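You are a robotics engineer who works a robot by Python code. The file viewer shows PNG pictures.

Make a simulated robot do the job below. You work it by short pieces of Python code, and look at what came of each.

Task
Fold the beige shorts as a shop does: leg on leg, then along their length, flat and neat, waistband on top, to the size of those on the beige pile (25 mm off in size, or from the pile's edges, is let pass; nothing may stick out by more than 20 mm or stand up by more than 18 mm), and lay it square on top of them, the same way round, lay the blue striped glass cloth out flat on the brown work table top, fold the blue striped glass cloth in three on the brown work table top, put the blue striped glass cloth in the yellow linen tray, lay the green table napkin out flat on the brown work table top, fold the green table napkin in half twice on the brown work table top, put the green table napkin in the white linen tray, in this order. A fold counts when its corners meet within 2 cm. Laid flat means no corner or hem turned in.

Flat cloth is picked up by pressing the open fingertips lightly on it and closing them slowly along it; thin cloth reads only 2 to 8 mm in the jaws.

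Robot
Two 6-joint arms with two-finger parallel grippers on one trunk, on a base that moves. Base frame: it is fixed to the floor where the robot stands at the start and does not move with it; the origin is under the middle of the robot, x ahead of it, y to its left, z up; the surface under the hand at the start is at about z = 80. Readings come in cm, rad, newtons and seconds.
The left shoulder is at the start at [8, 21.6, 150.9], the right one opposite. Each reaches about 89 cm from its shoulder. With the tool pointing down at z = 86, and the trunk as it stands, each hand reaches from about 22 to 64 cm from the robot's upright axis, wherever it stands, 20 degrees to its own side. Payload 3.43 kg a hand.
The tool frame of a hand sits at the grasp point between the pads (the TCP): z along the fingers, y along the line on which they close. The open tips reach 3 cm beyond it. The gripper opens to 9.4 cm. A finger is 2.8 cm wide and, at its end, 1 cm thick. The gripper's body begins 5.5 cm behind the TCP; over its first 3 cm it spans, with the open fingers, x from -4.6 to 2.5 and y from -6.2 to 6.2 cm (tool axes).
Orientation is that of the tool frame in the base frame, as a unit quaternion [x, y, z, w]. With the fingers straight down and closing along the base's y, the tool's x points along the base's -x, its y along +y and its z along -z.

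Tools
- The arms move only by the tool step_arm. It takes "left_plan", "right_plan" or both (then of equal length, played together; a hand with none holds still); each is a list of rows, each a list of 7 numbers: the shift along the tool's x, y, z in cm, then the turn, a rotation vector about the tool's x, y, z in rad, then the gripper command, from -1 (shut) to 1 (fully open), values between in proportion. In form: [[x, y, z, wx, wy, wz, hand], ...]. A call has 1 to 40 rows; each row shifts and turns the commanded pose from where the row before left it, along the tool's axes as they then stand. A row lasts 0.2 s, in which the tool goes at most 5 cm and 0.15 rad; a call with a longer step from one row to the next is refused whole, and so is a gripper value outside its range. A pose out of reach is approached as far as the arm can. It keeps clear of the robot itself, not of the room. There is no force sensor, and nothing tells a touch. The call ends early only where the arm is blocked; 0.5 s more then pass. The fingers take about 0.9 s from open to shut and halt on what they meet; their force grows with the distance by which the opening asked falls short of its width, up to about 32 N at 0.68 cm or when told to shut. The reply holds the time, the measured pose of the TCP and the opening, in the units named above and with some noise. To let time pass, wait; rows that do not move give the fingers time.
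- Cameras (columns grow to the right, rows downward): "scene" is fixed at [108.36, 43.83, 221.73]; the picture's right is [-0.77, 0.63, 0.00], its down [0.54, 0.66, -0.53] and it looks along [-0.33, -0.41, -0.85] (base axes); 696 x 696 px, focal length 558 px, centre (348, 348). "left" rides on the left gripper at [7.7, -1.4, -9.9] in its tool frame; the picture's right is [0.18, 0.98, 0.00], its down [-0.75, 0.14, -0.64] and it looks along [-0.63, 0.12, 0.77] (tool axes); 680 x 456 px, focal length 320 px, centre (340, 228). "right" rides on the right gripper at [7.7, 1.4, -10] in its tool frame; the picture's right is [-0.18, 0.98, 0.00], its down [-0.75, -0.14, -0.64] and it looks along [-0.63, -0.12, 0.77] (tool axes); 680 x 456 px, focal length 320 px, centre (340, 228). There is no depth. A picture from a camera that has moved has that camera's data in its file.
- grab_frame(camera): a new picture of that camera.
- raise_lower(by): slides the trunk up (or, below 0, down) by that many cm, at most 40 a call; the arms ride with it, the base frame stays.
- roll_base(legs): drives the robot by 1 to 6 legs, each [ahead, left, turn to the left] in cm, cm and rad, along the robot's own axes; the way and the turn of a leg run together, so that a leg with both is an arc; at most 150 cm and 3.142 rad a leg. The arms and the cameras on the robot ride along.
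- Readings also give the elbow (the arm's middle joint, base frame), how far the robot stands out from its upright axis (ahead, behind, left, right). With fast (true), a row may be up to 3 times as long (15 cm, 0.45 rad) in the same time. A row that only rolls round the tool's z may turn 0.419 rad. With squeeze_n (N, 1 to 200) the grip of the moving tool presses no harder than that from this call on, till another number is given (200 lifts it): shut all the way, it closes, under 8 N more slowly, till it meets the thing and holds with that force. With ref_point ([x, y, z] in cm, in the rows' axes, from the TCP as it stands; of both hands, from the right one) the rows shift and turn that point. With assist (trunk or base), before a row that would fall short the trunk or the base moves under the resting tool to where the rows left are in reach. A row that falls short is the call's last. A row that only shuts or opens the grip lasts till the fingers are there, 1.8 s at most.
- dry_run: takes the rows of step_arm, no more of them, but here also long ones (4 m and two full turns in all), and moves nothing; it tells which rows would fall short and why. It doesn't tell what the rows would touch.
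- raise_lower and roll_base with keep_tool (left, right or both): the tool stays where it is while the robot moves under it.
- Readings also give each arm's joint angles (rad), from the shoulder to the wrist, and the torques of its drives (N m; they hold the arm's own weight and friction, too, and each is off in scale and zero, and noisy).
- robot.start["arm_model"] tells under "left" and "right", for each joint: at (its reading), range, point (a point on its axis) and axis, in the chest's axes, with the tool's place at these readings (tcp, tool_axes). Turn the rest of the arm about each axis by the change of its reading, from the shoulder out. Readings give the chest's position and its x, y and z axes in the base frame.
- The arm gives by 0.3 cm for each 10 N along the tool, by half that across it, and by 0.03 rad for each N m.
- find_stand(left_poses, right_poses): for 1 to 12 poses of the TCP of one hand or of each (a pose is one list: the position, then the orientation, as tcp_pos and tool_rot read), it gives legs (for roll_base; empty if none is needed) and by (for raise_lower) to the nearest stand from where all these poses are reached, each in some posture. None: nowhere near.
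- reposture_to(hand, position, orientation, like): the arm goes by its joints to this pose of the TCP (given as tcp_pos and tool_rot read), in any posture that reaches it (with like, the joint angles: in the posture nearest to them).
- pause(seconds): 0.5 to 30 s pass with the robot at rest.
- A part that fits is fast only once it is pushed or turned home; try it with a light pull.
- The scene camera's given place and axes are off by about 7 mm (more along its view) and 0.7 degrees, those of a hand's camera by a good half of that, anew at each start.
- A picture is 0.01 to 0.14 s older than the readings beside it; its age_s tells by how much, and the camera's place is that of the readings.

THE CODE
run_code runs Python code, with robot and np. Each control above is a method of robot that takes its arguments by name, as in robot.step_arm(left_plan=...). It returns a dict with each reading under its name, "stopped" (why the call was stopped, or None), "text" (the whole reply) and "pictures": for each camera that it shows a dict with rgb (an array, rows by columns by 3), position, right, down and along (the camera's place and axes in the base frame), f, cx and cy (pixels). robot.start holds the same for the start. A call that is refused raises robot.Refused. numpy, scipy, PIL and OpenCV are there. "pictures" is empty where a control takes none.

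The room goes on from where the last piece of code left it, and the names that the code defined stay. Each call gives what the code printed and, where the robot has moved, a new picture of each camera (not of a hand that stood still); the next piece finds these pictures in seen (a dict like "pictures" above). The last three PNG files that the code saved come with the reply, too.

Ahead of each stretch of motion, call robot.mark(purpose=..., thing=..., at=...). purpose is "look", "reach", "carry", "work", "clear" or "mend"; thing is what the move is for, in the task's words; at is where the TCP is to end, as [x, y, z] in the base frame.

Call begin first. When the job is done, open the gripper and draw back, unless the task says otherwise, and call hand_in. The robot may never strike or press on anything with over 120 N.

Request:
begin()

```text
The code runs in /workdir/runs/start0.
t: 0.0
left_tcp_pos: [55.81, 33.79, 104.16]
left_tool_rot: [-0.001, 1.0, 0.0, 0.0]
left_finger_gap: 9.4
left_joint angles: [0.25, 0.408, 0.0, 1.452, 0.0, -1.861, -0.25]
left_joint torques: [0.44, 14.26, 0.39, 7.26, -0.05, -0.21, 0.03]
left_elbow: [25.5, 26.1, 119.26]
right_tcp_pos: [56.03, -13.36, 108.11]
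right_tool_rot: [0.0, 1.0, 0.0, 0.0]
right_finger_gap: 9.41
right_joint angles: [-0.169, 0.422, 0.0, 1.56, 0.0, -1.983, 0.169]
right_joint torques: [-0.41, 16.07, -0.25, 6.92, 0.01, -0.08, 0.11]
right_elbow: [26.17, -18.67, 119.31]
trunk travel left (down, up): [-84.0, 0.0]
robot x, y, heading: [0.26, -0.21, -0.002]
stands out: [60.7, 33.2, 40.0, 30.4]
chest position: [0.05, 0.05, 150.86]
chest axes: [[1.0, 0.0, -0.0003], [0.0, 1.0, 0.0], [0.0003, 0.0, 1.0]]
at 0 s; pictures: scene, right, left
```

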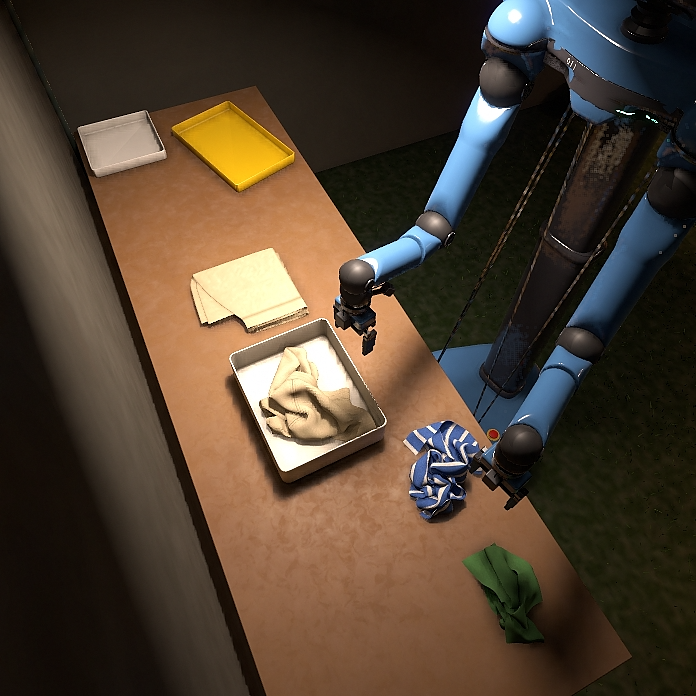

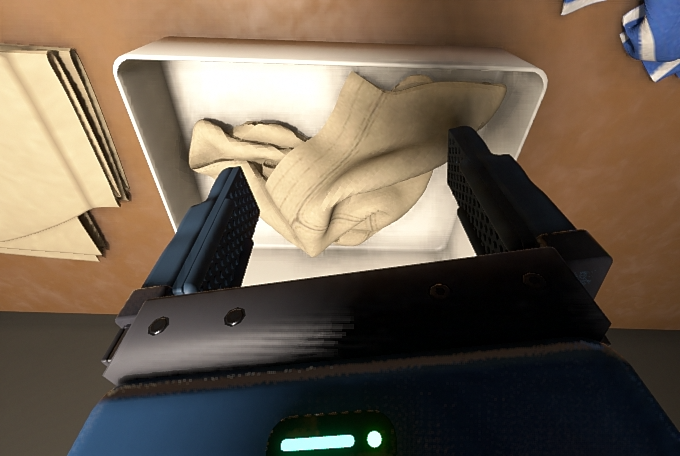

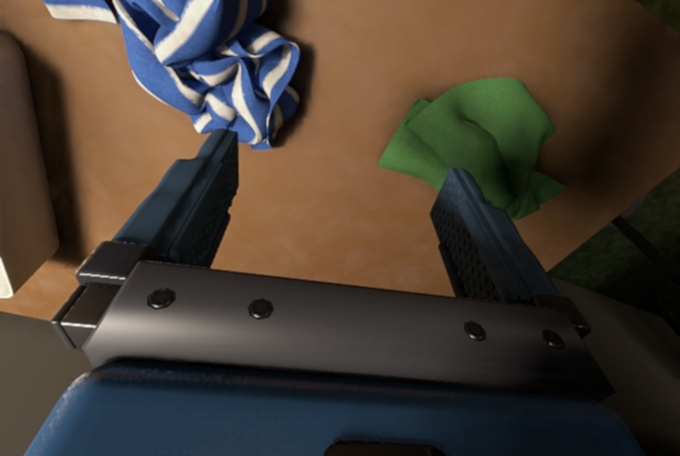

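```python
import numpy as np, cv2, json
from PIL import Image
from scipy.spatial.transform import Rotation as Rot
S=robot.start
print(S.keys())
for k,v in S.items():
    if k not in('pictures',): print(k, v)
for c,p in S['pictures'].items():
    print(c,{k:(v if k!='rgb' else v.shape) for k,v in p.items()})
def ray(p,u,v):
    d=np.array(p['along'])+np.array(p['right'])*(u-p['cx'])/p['f']+np.array(p['down'])*(v-p['cy'])/p['f']
    return np.array(p['position'],float),d
def bp(p,u,v,z=80.):
    o,d=ray(p,u,v); return o+d*(z-o[2])/d[2]
def proj(p,X):
    X=np.asarray(X,float)-np.array(p['position'])
    z=X@np.array(p['along'])
    return np.stack([p['cx']+p['f']*(X@np.array(p['right']))/z,p['cy']+p['f']*(X@np.array(p['down']))/z],-1)
def ortho(p,x0,x1,y0,y1,z=80.,s=8,grid=10,gamma=1.0):
    # top view: up = +x, left = +y
    ys=np.arange(y1,y0,-1/s); xs=np.arange(x1,x0,-1/s)
    Y,X=np.meshgrid(ys,xs)
    uv=proj(p,np.stack([X,Y,np.full_like(X,z)],-1)).astype(np.float32)
    im=cv2.remap(np.ascontiguousarray(p['rgb']),uv[...,0],uv[...,1],cv2.INTER_CUBIC)
    if gamma!=1: im=(255*(im/255.)**gamma).astype(np.uint8)
    if grid:
        ov=im.copy()
        for x in np.arange(np.ceil(x0/grid)*grid,x1,grid):
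            r=int(round((x1-x)*s)); cv2.line(ov,(0,r),(im.shape[1],r),(0,255,255),1); 
        for y in np.arange(np.ceil(y0/grid)*grid,y1,grid):
            c=int(round((y1-y)*s)); cv2.line(ov,(c,0),(c,im.shape[0]),(0,255,255),1)
        im=cv2.addWeighted(ov,0.3,im,0.7,0)
        for x in np.arange(np.ceil(x0/grid)*grid,x1,grid):
            r=int(round((x1-x)*s)); cv2.putText(im,'%d'%x,(2,r-2),0,0.4,(0,255,255),1)
        for y in np.arange(np.ceil(y0/grid)*grid,y1,grid):
            c=int(round((y1-y)*s)); cv2.putText(im,'%d'%y,(c+2,12),0,0.4,(0,255,255),1)
    return im
def save(im,n): Image.fromarray(im).save(n)
def crop(p,u0,v0,u1,v1,k=4,gamma=1):
    im=cv2.resize(p['rgb'][v0:v1,u0:u1],None,fx=k,fy=k,interpolation=cv2.INTER_CUBIC)
    if gamma!=1: im=(255*(im/255.)**gamma).astype(np.uint8)
    return im
P0=S['pictures']
save(ortho(P0['scene'],10,110,-140,100,s=6,gamma=0.8),'a.png')
save(crop(P0['scene'],170,230,400,490,4),'b.png')
```

```text
dict_keys(['stopped', 'text', 't', 'left_tcp_pos', 'left_tool_rot', 'left_finger_gap', 'left_joint angles', 'left_joint torques', 'left_elbow', 'right_tcp_pos', 'right_tool_rot', 'right_finger_gap', 'right_joint angles', 'right_joint torques', 'right_elbow', 'trunk travel left (down, up)', 'robot x, y, heading', 'stands out', 'chest position', 'chest axes', 'pictures', 'arm_model'])
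stopped None
text t: 0.0
left_tcp_pos: [55.81, 33.79, 104.16]
left_tool_rot: [-0.001, 1.0, 0.0, 0.0]
left_finger_gap: 9.4
left_joint angles: [0.25, 0.408, 0.0, 1.452, 0.0, -1.861, -0.25]
left_joint torques: [0.44, 14.26, 0.39, 7.26, -0.05, -0.21, 0.03]
left_elbow: [25.5, 26.1, 119.26]
right_tcp_pos: [56.03, -13.36, 108.11]
right_tool_rot: [0.0, 1.0, 0.0, 0.0]
right_finger_gap: 9.41
right_joint angles: [-0.169, 0.422, 0.0, 1.56, 0.0, -1.983, 0.169]
right_joint torques: [-0.41, 16.07, -0.25, 6.92, 0.01, -0.08, 0.11]
right_elbow: [26.17, -18.67, 119.31]
trunk travel left (down, up): [-84.0, 0.0]
robot x, y, heading: [0.26, -0.21, -0.002]
stands out: [60.7, 33.2, 40.0, 30.4]
chest position: [0.05, 0.05, 150.86]
chest axes: [[1.0, 0.0, -0.0003], [0.0, 1.0, 0.0], [0.0003, 0.0, 1.0]]
t 0.0
left_tcp_pos [55.81, 33.79, 104.16]
left_tool_rot [-0.001, 1.0, 0.0, 0.0]
left_finger_gap 9.4
left_joint angles [0.25, 0.408, 0.0, 1.452, 0.0, -1.861, -0.25]
left_joint torques [0.44, 14.26, 0.39, 7.26, -0.05, -0.21, 0.03]
left_elbow [25.5, 26.1, 119.26]
right_tcp_pos [56.03, -13.36, 108.11]
right_tool_rot [0.0, 1.0, 0.0, 0.0]
right_finger_gap 9.41
right_joint angles [-0.169, 0.422, 0.0, 1.56, 0.0, -1.983, 0.169]
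right_joint torques [-0.41, 16.07, -0.25, 6.92, 0.01, -0.08, 0.11]
right_elbow [26.17, -18.67, 119.31]
trunk travel left (down, up) [-84.0, 0.0]
robot x, y, heading [0.26, -0.21, -0.002]
stands out [60.7, 33.2, 40.0, 30.4]
chest position [0.05, 0.05, 150.86]
chest axes [[1.0, 0.0, -0.0003], [0.0, 1.0, 0.0], [0.0003, 0.0, 1.0]]
arm_model {'left': {'at': [0.25028, 0.40858, 0.0, 1.45211, 0.0, -1.86087, -0.25028], 'range': [[-1.8675, 1.8675], [-1.15192, 2.16421], [0.0, 0.0], [0.03491, 2.56563], [-2.86234, 2.86234], [-2.00713, 2.00713], [-3.00197, 3.00197]], 'point': [[7.96, 21.56, 10.21], [7.96, 21.56, 0.02], [12.15, 22.63, -9.95], [25.21, 25.97, -31.76], [35.67, 28.64, -32.4], [55.72, 33.77, -26.22], [55.72, 33.77, -33.22]], 'axis': [[-0.0003, 0.0, 1.0], [0.2477, -0.9688, 0.0], [0.0, 0.0, 0.0], [0.2477, -0.9688, 0.0], [-0.9283, -0.2374, -0.2862], [0.2478, -0.9688, 0.0], [-0.0002, -0.0001, 1.0]], 'slides': [False, False, False, False, False, False, False], 'tcp': [55.72, 33.77, -46.72], 'tool_axes': [[-1.0, -0.0001, -0.0002], [-0.0001, 1.0, 0.0001], [0.0002, 0.0001, -1.0]]}, 'right': {'at': [-0.16965, 0.42237, 0.0, 1.56102, -0.00017, -1.98357, 0.16965], 'range': [[-1.8675, 1.8675], [-1.15192, 2.16421], [0.0, 0.0], [0.03491, 2.56563], [-2.86234, 2.86234], [-2.00713, 2.00713], [-3.00197, 3.00197]], 'point': [[7.96, -21.57, 10.21], [7.96, -21.57, 0.02], [12.36, -20.82, -9.89], [25.94, -18.49, -31.51], [36.58, -16.67, -30.83], [56.07, -13.33, -22.16], [56.08, -13.33, -29.16]], 'axis': [[0.0003, 0.0, -1.0], [0.1689, -0.9856, 0.0], [0.0, 0.0, 0.0], [0.1689, -0.9856, 0.0], [0.9028, 0.1547, 0.4013], [0.1689, -0.9856, 0.0001], [0.0003, 0.0, -1.0]], 'slides': [False, False, False, False, False, False, False], 'tcp': [56.08, -13.33, -42.66], 'tool_axes': [[-1.0, 0.0, -0.0003], [0.0, 1.0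, 0.0], [0.0003, 0.0, -1.0]]}}
scene {'position': array([108.36,  43.83, 221.73]), 'right': array([-0.7747,  0.6324,  0.    ]), 'down': array([ 0.537 ,  0.6579, -0.528 ]), 'along': array([-0.3339, -0.409 , -0.8492]), 'f': 558.1, 'cx': 348.0, 'cy': 348.0, 'age_s': 0.047, 'rgb': (696, 696, 3)}
right {'position': array([ 48.49, -11.85, 117.92]), 'right': array([ 0.185 ,  0.9827, -0.0014]), 'down': array([ 0.7539, -0.1411,  0.6417]), 'along': array([ 0.6305, -0.1198, -0.7669]), 'f': 320.4, 'cx': 340.0, 'cy': 228.0, 'age_s': 0.022, 'rgb': (456, 680, 3)}
left {'position': array([ 47.94,  32.23, 114.08]), 'right': array([-0.1844,  0.9829, -0.0012]), 'down': array([0.7534, 0.142 , 0.6421]), 'along': array([ 0.6312,  0.1175, -0.7667]), 'f': 320.4, 'cx': 340.0, 'cy': 228.0, 'age_s': 0.042, 'rgb': (456, 680, 3)}
at 0 s; pictures: a.png, b.png
```

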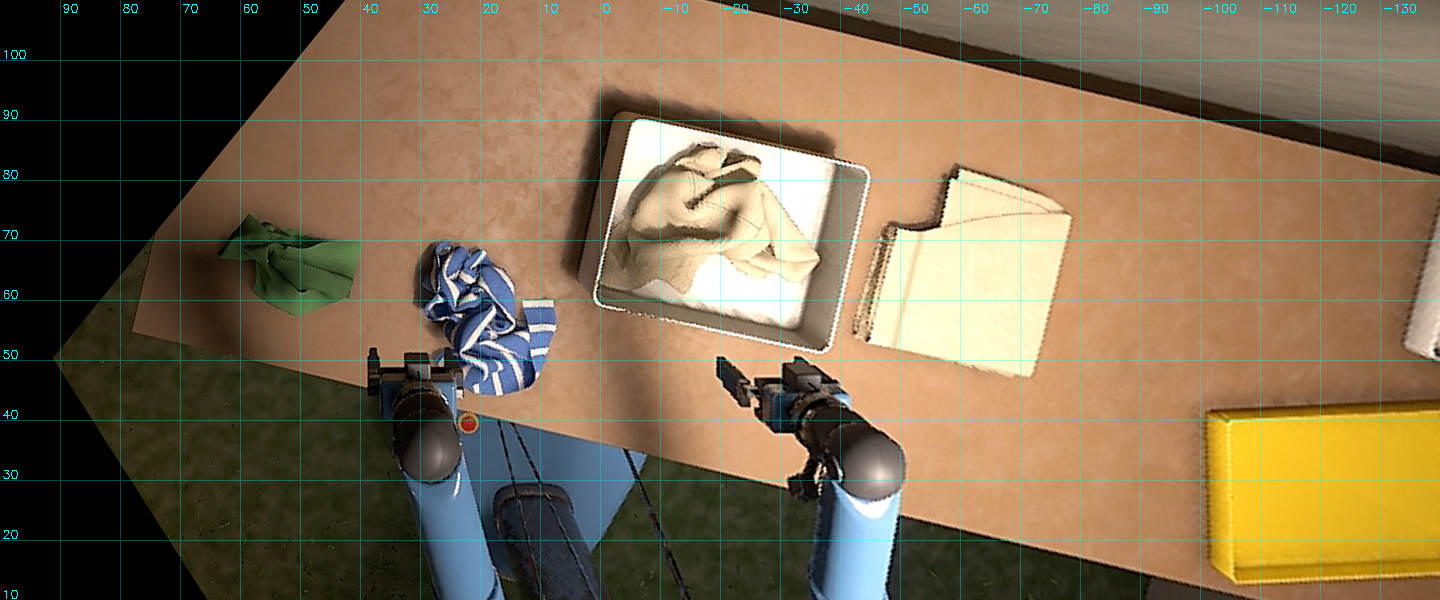

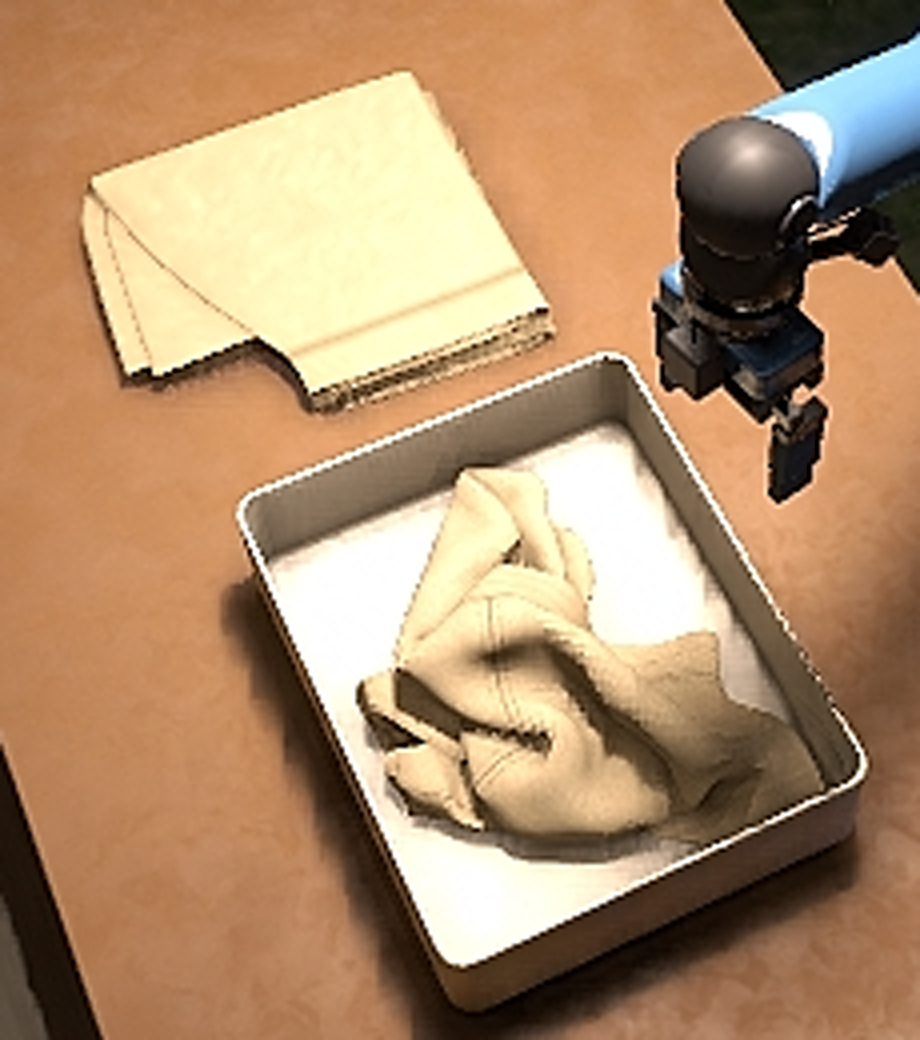

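```python
sc=P0['scene']
for n,uv in dict(nl=(631,657),nr=(257,86),fr=(74,131),far1=(266,695),far2=(88,175),l2=(548,695)).items():
    print(n,bp(sc,*uv).round(1))
a=bp(sc,631,657);b=bp(sc,257,86)
print(np.degrees(np.arctan2((a-b)[0],(a-b)[1])),np.linalg.norm(a-b))
a=bp(sc,266,695);b=bp(sc,88,175)
print(np.degrees(np.arctan2((a-b)[0],(a-b)[1])),np.linalg.norm(a-b))
def avg(cam,n=6):
    fs=[robot.grab_frame(camera=cam) for i in range(n)]
    fs=[f['pictures'][cam] if 'pictures' in f else f for f in fs]
    p=dict(fs[-1]); p['rgb']=np.mean([f['rgb'] for f in fs],0).round().astype(np.uint8); return p
r=robot.grab_frame(camera='right'); print(r.keys(), r.get('text'))
R0=avg('right');L0=avg('left');S0=avg('scene')
save(crop(R0,0,0,680,300,2),'a.png')
save(crop(S0,390,400,600,660,4,0.8),'b.png')
save(crop(S0,60,80,330,350,4,1.3),'c.png')
```

```text
nl [55.  78.1 80. ]
nr [   0.  -149.7   80. ]
fr [  72.6 -170.8   80. ]
far1 [122.1  32.7  80. ]
far2 [  79.5 -143.8   80. ]
l2 [74.9 71.1 80. ]
13.582932030102416 234.30912050103228
13.551203677554687 181.50645227092195
dict_keys(['stopped', 'text', 'taken', 'pictures']) taken
at 0 s; pictures: a.png, b.png, c.png
```

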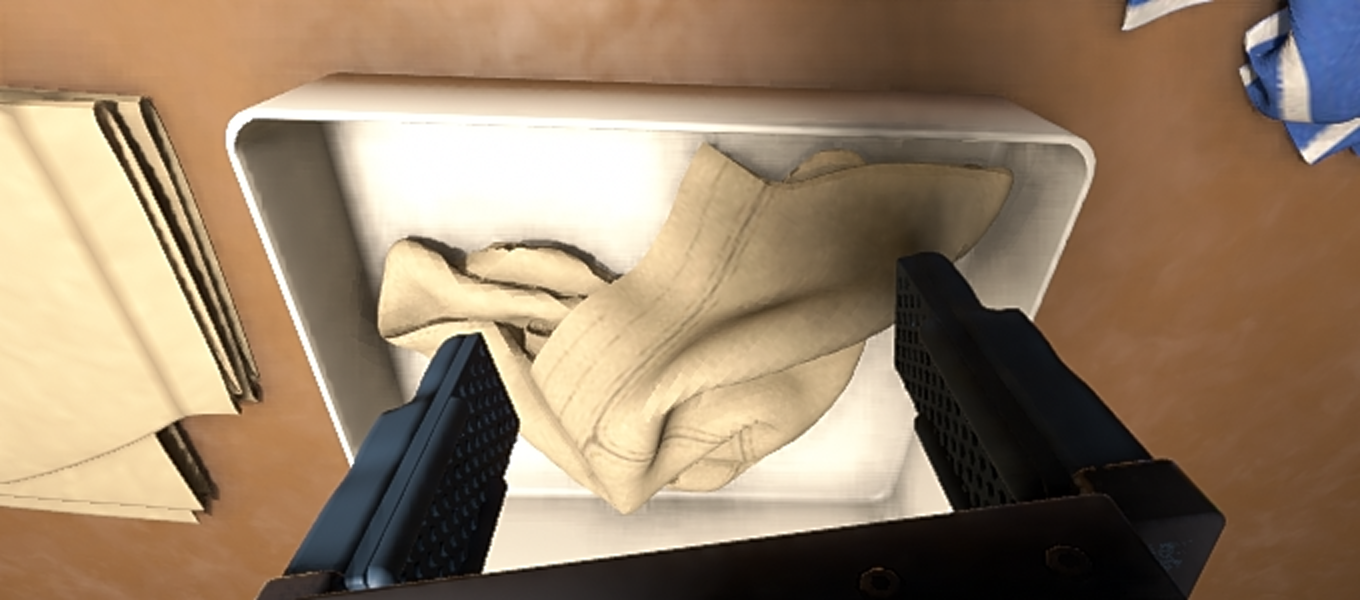

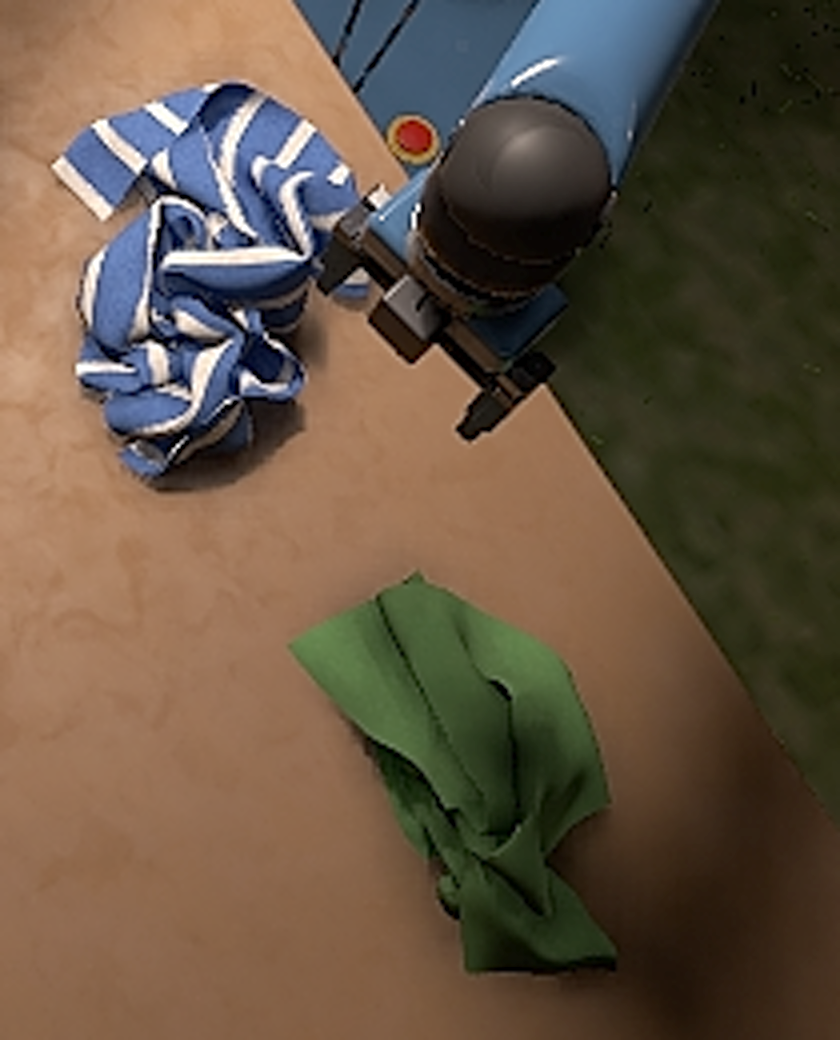

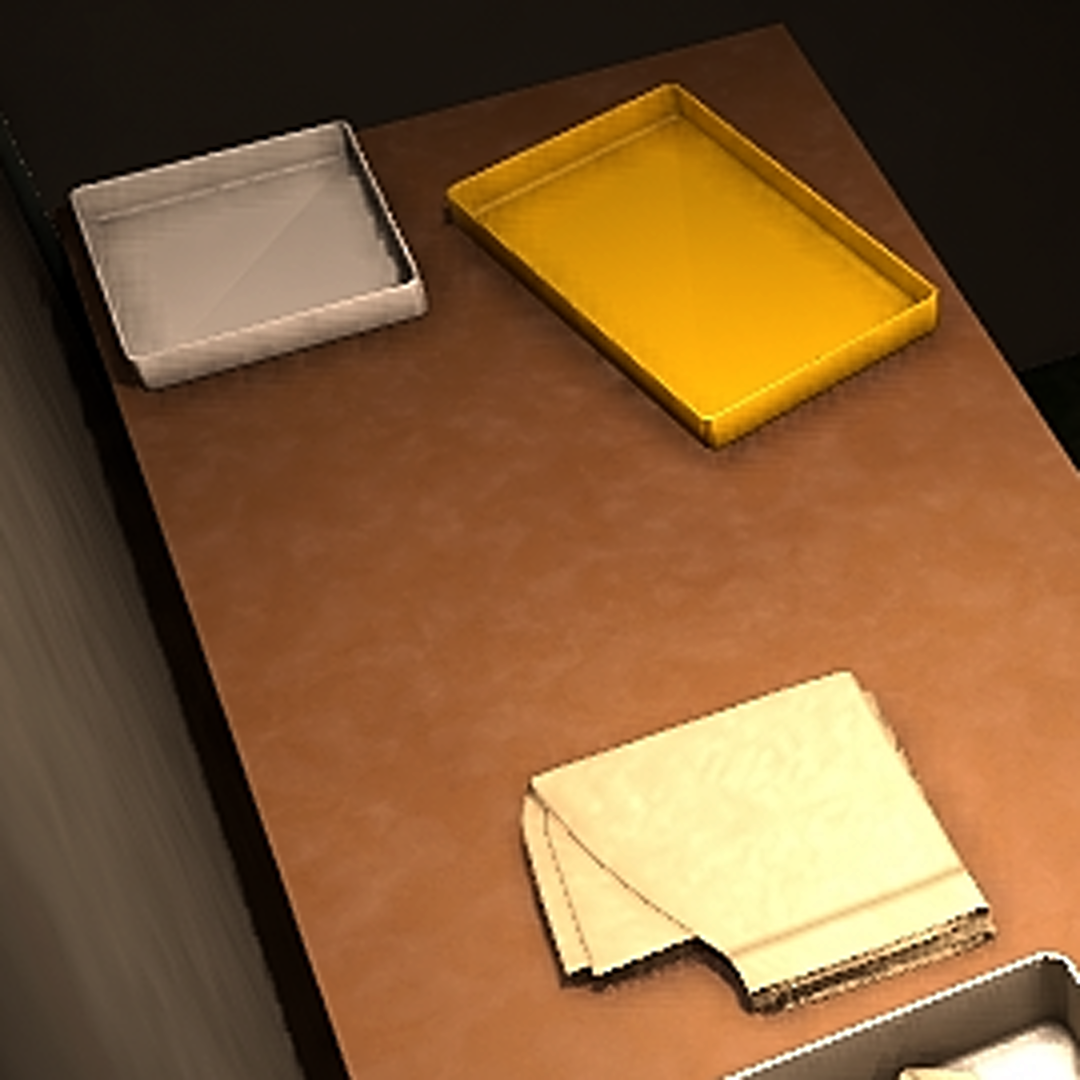

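```python
TH=np.radians(-13.56)
RT=Rot.from_euler('z',TH).as_matrix()   # table -> base
def T2B(p): return np.asarray(p,float)@RT.T
def B2T(p): return np.asarray(p,float)@RT
def camT(p):
    q=dict(p)
    for k in('position','right','down','along'): q[k]=B2T(p[k])
    return q
sT=camT(S0);rT=camT(R0);lT=camT(L0)
save(ortho(sT,25,120,-155,95,s=5.5,gamma=0.8),'a.png')
save(np.hstack([ortho(sT,55,105,-65,25,z=82,s=8,gamma=1.5,grid=5),ortho(rT,55,105,-65,25,z=82,s=8,gamma=1.5,grid=5)]),'b.png')
def tri(obs):
    A=np.zeros((3,3));b=np.zeros(3)
    for p,u,v in obs:
        o,d=ray(p,u,v);d=d/np.linalg.norm(d);M=np.eye(3)-np.outer(d,d);A+=M;b+=M@o
    X=np.linalg.solve(A,b)
    res=[np.linalg.norm(np.cross(X-ray(p,u,v)[0],ray(p,u,v)[1]/np.linalg.norm(ray(p,u,v)[1]))) for p,u,v in obs]
    return X.round(2),np.round(res,2)
# stripe corners, pile corners
print(tri([(sT,390+52/4-.4,400+167/4-.4),(lT,45,0)]))
print('stripe c2',tri([(sT,390+104/4-.4,400+221/4-.4),(rT,1122/2,30/2)]))
print('green c',tri([(sT,390+289/4-.4,400+646/4-.4),(lT,379,164)]))
print('green c2',tri([(sT,390+616/4-.4,400+967/4-.4),(lT,566,186)]))
print('pile waist near',tri([(sT,60+988/4-.4,80+908/4-.4),(rT,95/2,102/2)]))
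print('pile waist far',tri([(sT,60+750/4-.4,80+990/4-.4),(rT,238/2,412/2)]))
print('pile leg far',tri([(sT,60+593/4-.4,80+972/4-.4),(rT,203/2,510/2)]))
print('tub corner',tri([(sT,170+610/4-.4,230+354/4-.4),(rT,236/2,118/2)]))
print('tub corner',tri([(sT,170+864/4-.4,230+775/4-.4),(rT,1090/2,150/2)]))
print('shorts corner',tri([(sT,170+718/4-.4,230+634/4-.4),(rT,706/2,143/2)]))
```

```text
(array([54.31, 18.75, 75.15]), array([1.59, 1.59]))
stripe c2 (array([53.52, 25.11, 74.38]), array([0.08, 0.08]))
green c (array([56.68, 55.39, 75.16]), array([0.78, 0.78]))
green c2 (array([48.87, 78.7 , 77.47]), array([1.32, 1.32]))
pile waist near (array([ 60.39, -35.6 ,  73.54]), array([0.24, 0.24]))
pile waist far (array([ 81.23, -33.4 ,  77.27]), array([0.09, 0.09]))
pile leg far (array([ 91.73, -40.01,  77.86]), array([0.02, 0.02]))
tub corner (array([ 59.39, -24.22,  79.84]), array([0.49, 0.49]))
tub corner (array([58.4 , 18.19, 86.43]), array([1.55, 1.55]))
shorts corner (array([60.91,  0.85, 77.63]), array([1.45, 1.45]))
at 0 s; pictures: a.png, b.png
```

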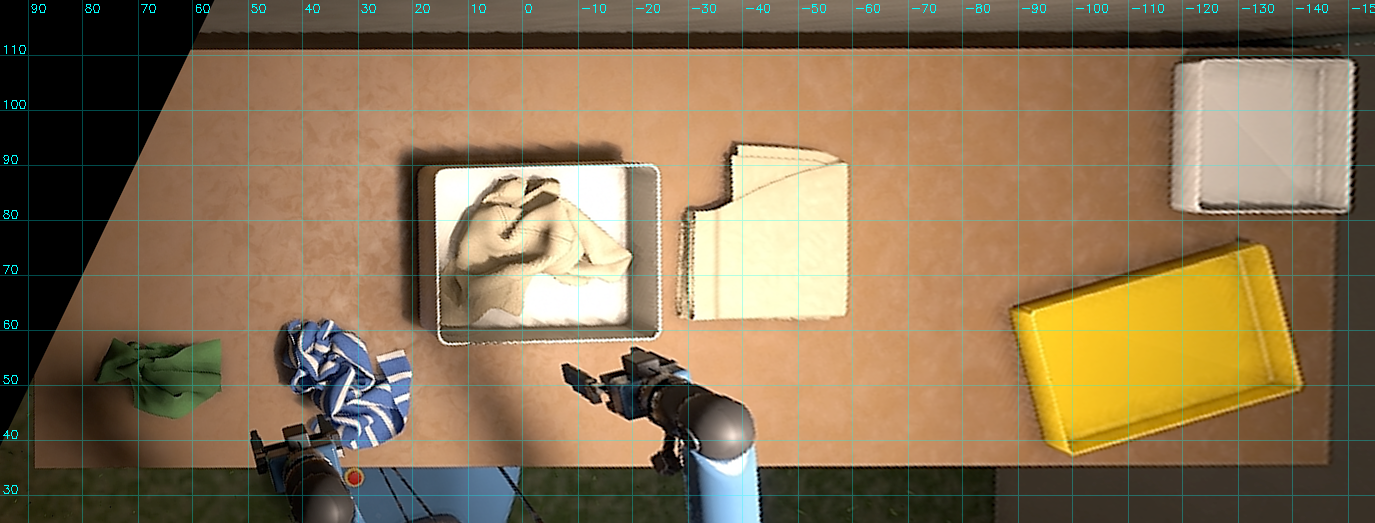

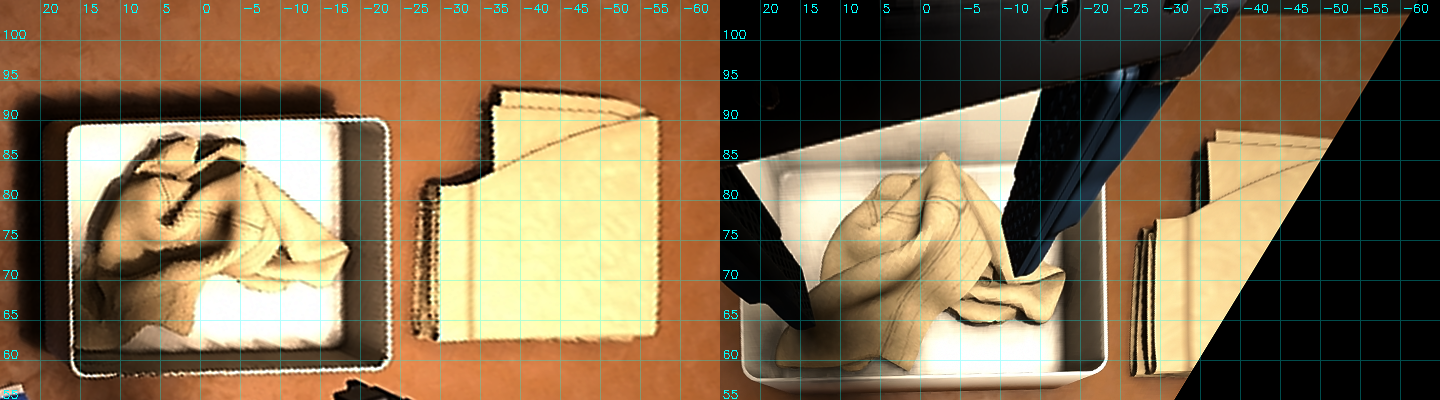

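```python
def cropg(p,u0,v0,u1,v1,k=4,gamma=1,step=20):
    im=np.ascontiguousarray(crop(p,u0,v0,u1,v1,k,gamma))
    ov=im.copy()
    for u in range((u0//step+1)*step,u1,step):
        c=int((u-u0+.5)*k); cv2.line(ov,(c,0),(c,im.shape[0]),(0,255,255),1)
    for v in range((v0//step+1)*step,v1,step):
        c=int((v-v0+.5)*k); cv2.line(ov,(0,c),(im.shape[1],c),(0,255,255),1)
    im=cv2.addWeighted(ov,0.25,im,0.75,0)
    for u in range((u0//step+1)*step,u1,step):
        c=int((u-u0+.5)*k); cv2.putText(im,str(u),(c+2,12),0,0.4,(0,255,255),1)
    for v in range((v0//step+1)*step,v1,step):
        c=int((v-v0+.5)*k); cv2.putText(im,str(v),(2,c-2),0,0.4,(0,255,255),1)
    return im
save(np.hstack([cropg(R0,500,0,680,160,4,.8),cropg(L0,0,0,180,160,4,.7)]),'a.png')
save(np.hstack([cropg(L0,0,160,180,340,4,.7),cropg(S0,320,300,500,480,4,.8)]),'b.png')
save(cropg(S0,440,390,560,530,7,.7,10),'c.png')
```

```text
at 0 s; pictures: a.png, b.png, c.png
```

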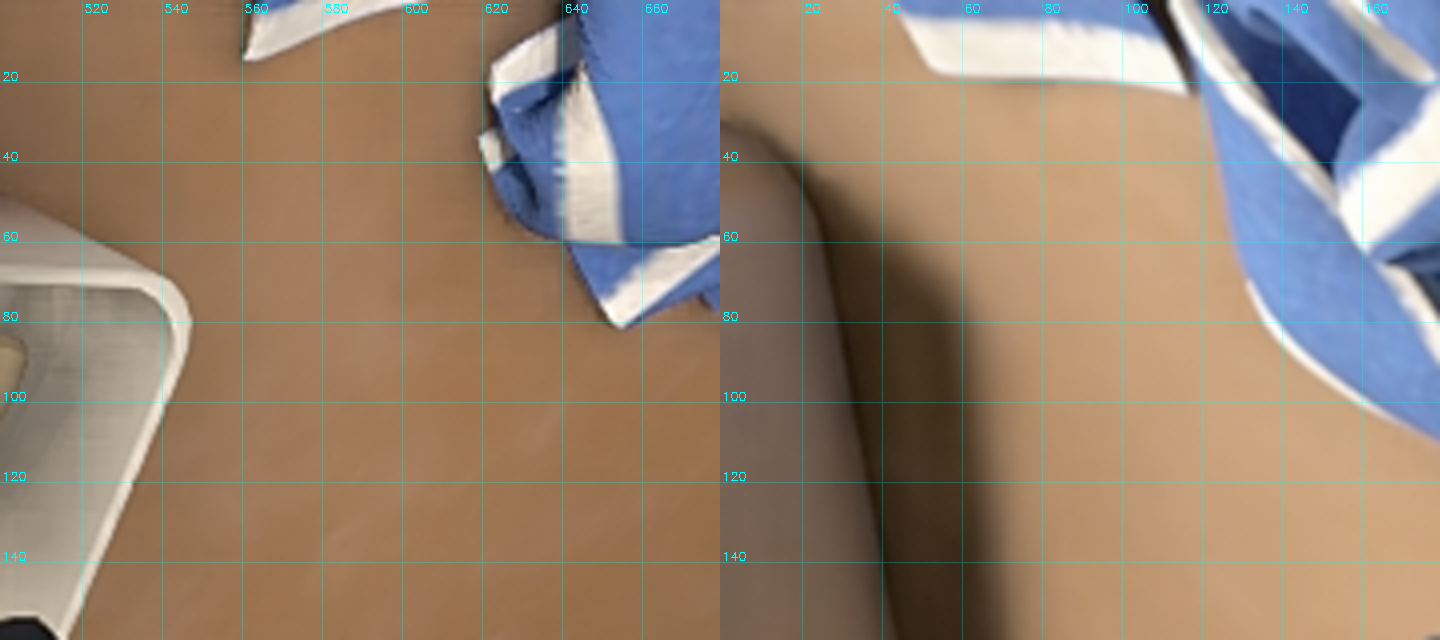

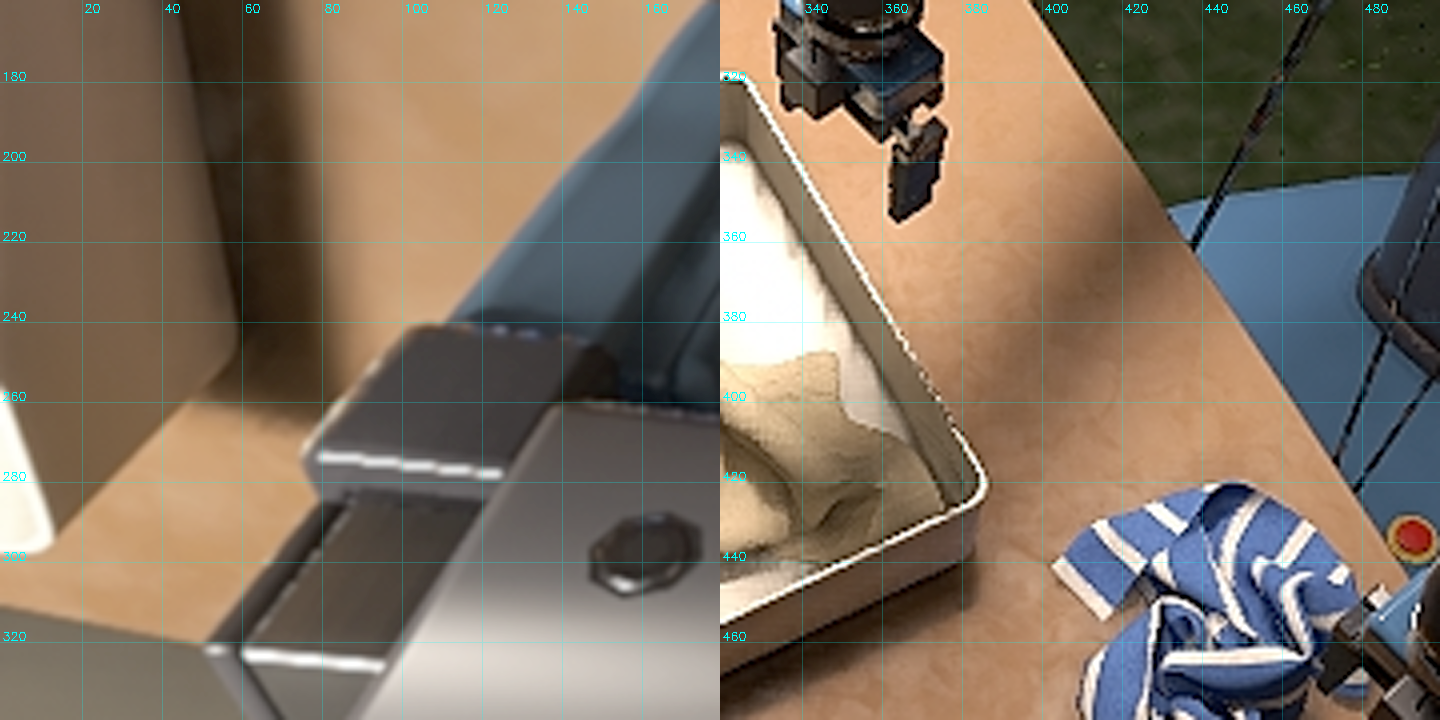

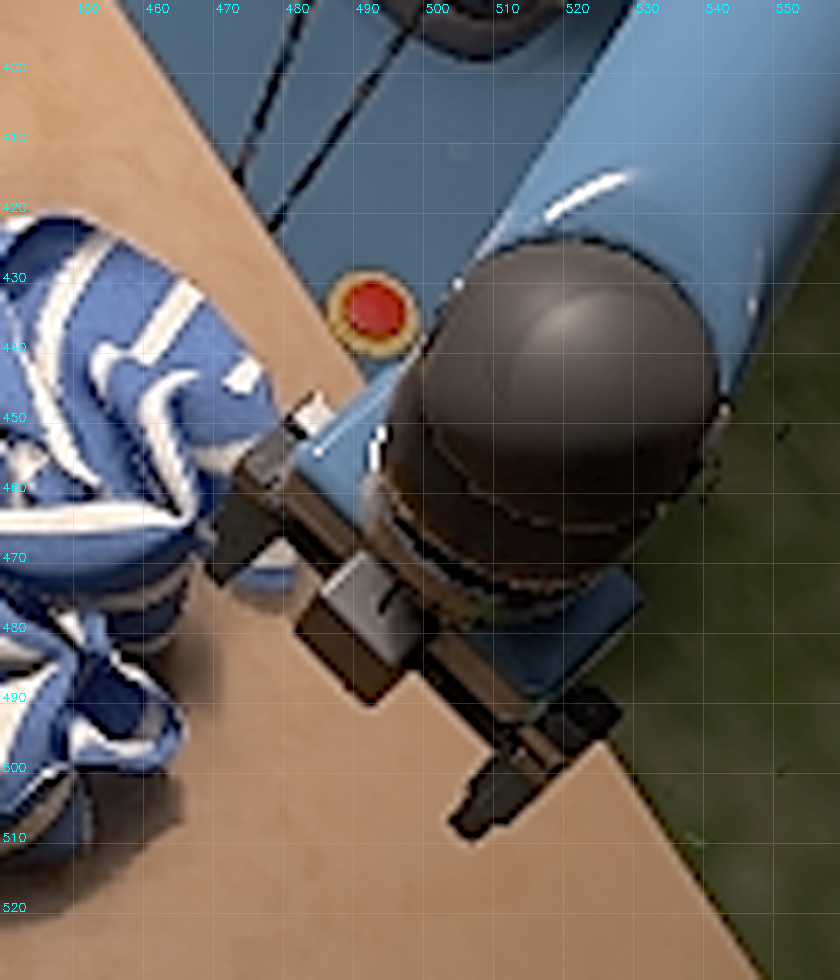

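```python
print('corner L-R',tri([(rT,560.5,14.5),(lT,52,18)]))
print('corner S-R',tri([(rT,560.5,14.5),(sT,402.5,441.5)]))
print('corner S-L',tri([(lT,52,18),(sT,402.5,441.5)]))
print('corner2 S-L',tri([(lT,117,23),(sT,415.5,454.5)]))
for h in('left','right'):
    p=np.array(S[h+'_tcp_pos'])
    for s in(-1,1):
        print(h,s,[proj(S0,p+np.array([dx,s*5.2,-3])).round(1) for dx in(-.7,.7)])
```

```text
corner L-R (array([52.88, 21.25, 80.97]), array([0.01, 0.01]))
corner S-R (array([54.56, 21.91, 78.59]), array([1.63, 1.63]))
corner S-L (array([55.  , 19.64, 76.54]), array([1.14, 1.14]))
corner2 S-L (array([53.35, 24.25, 74.72]), array([0.83, 0.83]))
left -1 [array([487.6, 458.6]), array([483.3, 462.3])]
left 1 [array([522.5, 493.7]), array([518.2, 497.7])]
right -1 [array([354.4, 316.8]), array([350.1, 319.7])]
right 1 [array([381.2, 343.5]), array([376.9, 346.6])]
at 0 s; pictures: none, as the robot has not moved
```

```python
from scipy.optimize import least_squares
def corr(p,x):
    q=dict(p); R=Rot.from_rotvec(x[:3]).as_matrix()
    M=np.stack([p['right'],p['down'],p['along']],1).astype(float)
    M2=M@R
    q['right'],q['down'],q['along']=M2.T
    q['position']=np.array(p['position'])+M@x[3:6]
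    return q
pl=np.array(S['left_tcp_pos']);pr=np.array(S['right_tcp_pos'])
known=[(pl+[0,5.2,-3],(505.5,508),1.),(pl+[0,-5.2,-3],(470.5,471.5),1.5),(pr+[0,5.2,-3],(366.5,353),1.)]
# shared points: scene uv, left uv, right uv, on-table flag
sh=[((402.5,441.5),(52,18),(560.5,14.5),1),
    ((415.5,454.5),(117,23),None,1),
    ((390+289/4-.4,400+646/4-.4),(379,164),None,1),
    ((390+616/4-.4,400+967/4-.4),(566,186),None,0),
    ((60+988/4-.4,80+908/4-.4),None,(95/2,102/2),0),
    ((60+750/4-.4,80+990/4-.4),None,(238/2,412/2),0),
    ((60+593/4-.4,80+972/4-.4),None,(203/2,510/2),0),
    ((170+718/4-.4,230+634/4-.4),None,(706/2,143/2),0)]
def edgepts(p,line,n=8,w=5):
    (u0,v0),(u1,v1)=line; g=p['rgb'].astype(float)[...,0]
    d=np.array([u1-u0,v1-v0],float);d/=np.linalg.norm(d);nn=np.array([-d[1],d[0]]);out=[]
    from scipy.ndimage import map_coordinates
    for t in np.linspace(0,1,n):
        c=np.array([u0,v0])*(1-t)+np.array([u1,v1])*t
        ts=np.arange(-w,w,.25)
        prof=np.mean([map_coordinates(g,[(c[1]+ts*nn[1]+k*d[1]),(c[0]+ts*nn[0]+k*d[0])],order=1) for k in range(-3,4)],0)
        gr=np.abs(np.gradient(prof))**3; out.append(c+nn*(gr@ts)/gr.sum())
    return np.array(out)
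farS=edgepts(S0,((263,688),(92,188)));nearS=np.vstack([edgepts(S0,((262,94),(345,220)),4),edgepts(S0,((410,318),(465,405)),3),edgepts(S0,((545,524),(625,647)),3)])
farR=np.vstack([edgepts(R0,((10,311),(100,314)),3),edgepts(R0,((620,328),(675,329)),3)]);farL=edgepts(L0,((6,313),(42,320)),3)
leftS=edgepts(S0,((622,662),(556,691)),3);leftL=edgepts(L0,((560,252),(670,183)),3,12)
print(farR,farL,leftL)
def resid(x,show=False):
    s=corr(S0,x[:6]);l=corr(L0,x[6:12]);r=corr(R0,x[12:18]);zt,th,xn,xf,yl=x[18:23]
    out=[x[:3]/.012,x[3:5]/.7,x[5:6]/1.2,x[6:9]/.006,x[9:12]/.35,x[12:15]/.006,x[15:18]/.35,[(zt-80)/1.]]
    for X,uv,sg in known: out.append((proj(s,X)-uv)/sg)
    for i,(a,b,c,fl) in enumerate(sh):
        X=x[23+3*i:26+3*i]
        out.append((proj(s,X)-a)/.8)
        if b: out.append((proj(l,X)-b)/1.5)
        if c: out.append((proj(r,X)-c)/1.5)
        if fl: out.append([(X[2]-zt-.3)/.3])
    ex=np.array([np.cos(th),np.sin(th),0]);ey=np.array([-np.sin(th),np.cos(th),0])
    for cam,pts,e,val in((s,farS,ex,xf),(s,nearS,ex,xn),(r,farR,ex,xf),(l,farL,ex,xf),(s,leftS,ey,yl),(l,leftL,ey,yl)):
        out.append([(bp(cam,u,v,zt)@e-val)/.25 for u,v in pts])
    if show:
        for o in out: print(np.round(o,1))
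    return np.concatenate(out)
x0=np.r_[np.zeros(18),80,TH,35,111,88,np.concatenate([bp(S0,*a[0]) for a in sh])]
sol=least_squares(resid,x0,loss='soft_l1');x=sol.x
resid(x,True);print(x[:23].round(3),np.degrees(x[19]));print(x[23:].reshape(-1,3).round(1))
```

```text
[[ 10.01081147 310.675656  ]
 [ 55.00629178 312.31124669]
 [100.01676281 313.49711571]
 [620.0016762  327.90780889]
 [647.49886445 328.562455  ]
 [674.99081527 329.50516016]] [[  6.20594367 311.94086111]
 [ 24.18769712 315.53470051]
 [ 42.16317092 319.16083528]] [[563.75264725 257.98248112]
 [615.05257621 217.58381715]
 [666.25517284 177.02998568]]
[ 0.9  1.2 -1.2]
[ 1.7 -0.5]
[1.2]
[ 0.3  0.7 -0. ]
[ 0.4 -0.4 -0.9]
[-0.4 -0.2 -0.1]
[-0.9  0.1 -2. ]
[0.1]
[ 0.9 -0.8]
[ 0.8 -0.4]
[-0.3 -0.2]
[-1.6  0. ]
[ 0.3 -0.1]
[-0.  -0.4]
[1.3]
[0.1 0.8]
[-0.3 -0.1]
[-0.]
[ 0.6 -0.2]
[-0.3  0.4]
[-0.5]
[-1.1  0.1]
[ 0.8 -0.2]
[0.  0.2]
[-0.1  0. ]
[0.1 0.2]
[-0.2  0.1]
[-0.  -0.1]
[ 0.1 -0. ]
[0.1 0.1]
[-0.1  0.1]
[ 0.2  0.1  0.1  0.1 -0.  -0.  -0.1 -0.1]
[ 0.2  0.1 -0.1 -0.1  0.   0.2  0.1  0.  -0.4  0. ]
[-0.3  0.2  0.1 -0.1 -0.2  0. ]
[ 0.1 -0.  -0.1]
[ 2.1 -0.1 -3.2]
[-0.1  0.1  0.2]
[ 1.10000e-02  1.50000e-02 -1.40000e-02  1.20600e+00 -3.24000e-01
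  1.46800e+00  2.00000e-03  4.00000e-03 -0.00000e+00  1.45000e-01
 -1.44000e-01 -3.32000e-01 -2.00000e-03 -1.00000e-03 -1.00000e-03
 -3.03000e-01  3.40000e-02 -7.02000e-01  8.01310e+01 -2.30000e-01
  3.06250e+01  1.06512e+02  8.72120e+01] -13.203210230589226
[[ 56.1   8.3  80.8]
 [ 55.5  13.5  80.4]
 [ 65.   40.3  80.3]
 [ 63.3  63.9  80.6]
 [ 49.5 -42.8  81.9]
 [ 68.3 -47.5  82.3]
 [ 76.5 -56.3  82.2]
 [ 57.2 -12.5  82. ]]
at 0 s; pictures: none, as the robot has not moved
```

```python
CAL=dict(scene=x[:6].copy(),left=x[6:12].copy()*0.7,right=x[12:18].copy()*0.7)
TH=x[19]; RT=Rot.from_euler('z',TH).as_matrix(); ZT=80.1
def C(p,name): return camT(corr(p,CAL[name]))
def shot(name,n=4): return C(avg(name,n),name)
sT=C(S0,'scene');rT=C(R0,'right');lT=C(L0,'left')
save(ortho(sT,20,115,-155,95,z=ZT,s=5.5,gamma=0.8),'a.png')
save(np.hstack([ortho(sT,45,100,-65,25,z=82.1,s=8,gamma=1.5,grid=5),ortho(rT,45,100,-65,25,z=82.1,s=8,gamma=1.5,grid=5)]),'b.png')
save(ortho(sT,50,95,-65,-20,z=82.1,s=20,gamma=2.5,grid=5),'c.png')
for h in('left','right'): print(B2T(S[h+'_tcp_pos']))
```

```text
[ 46.61690534  45.64410516 104.16      ]
[ 57.60040537  -0.20928759 108.11      ]
at 0 s; pictures: a.png, b.png, c.png
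```

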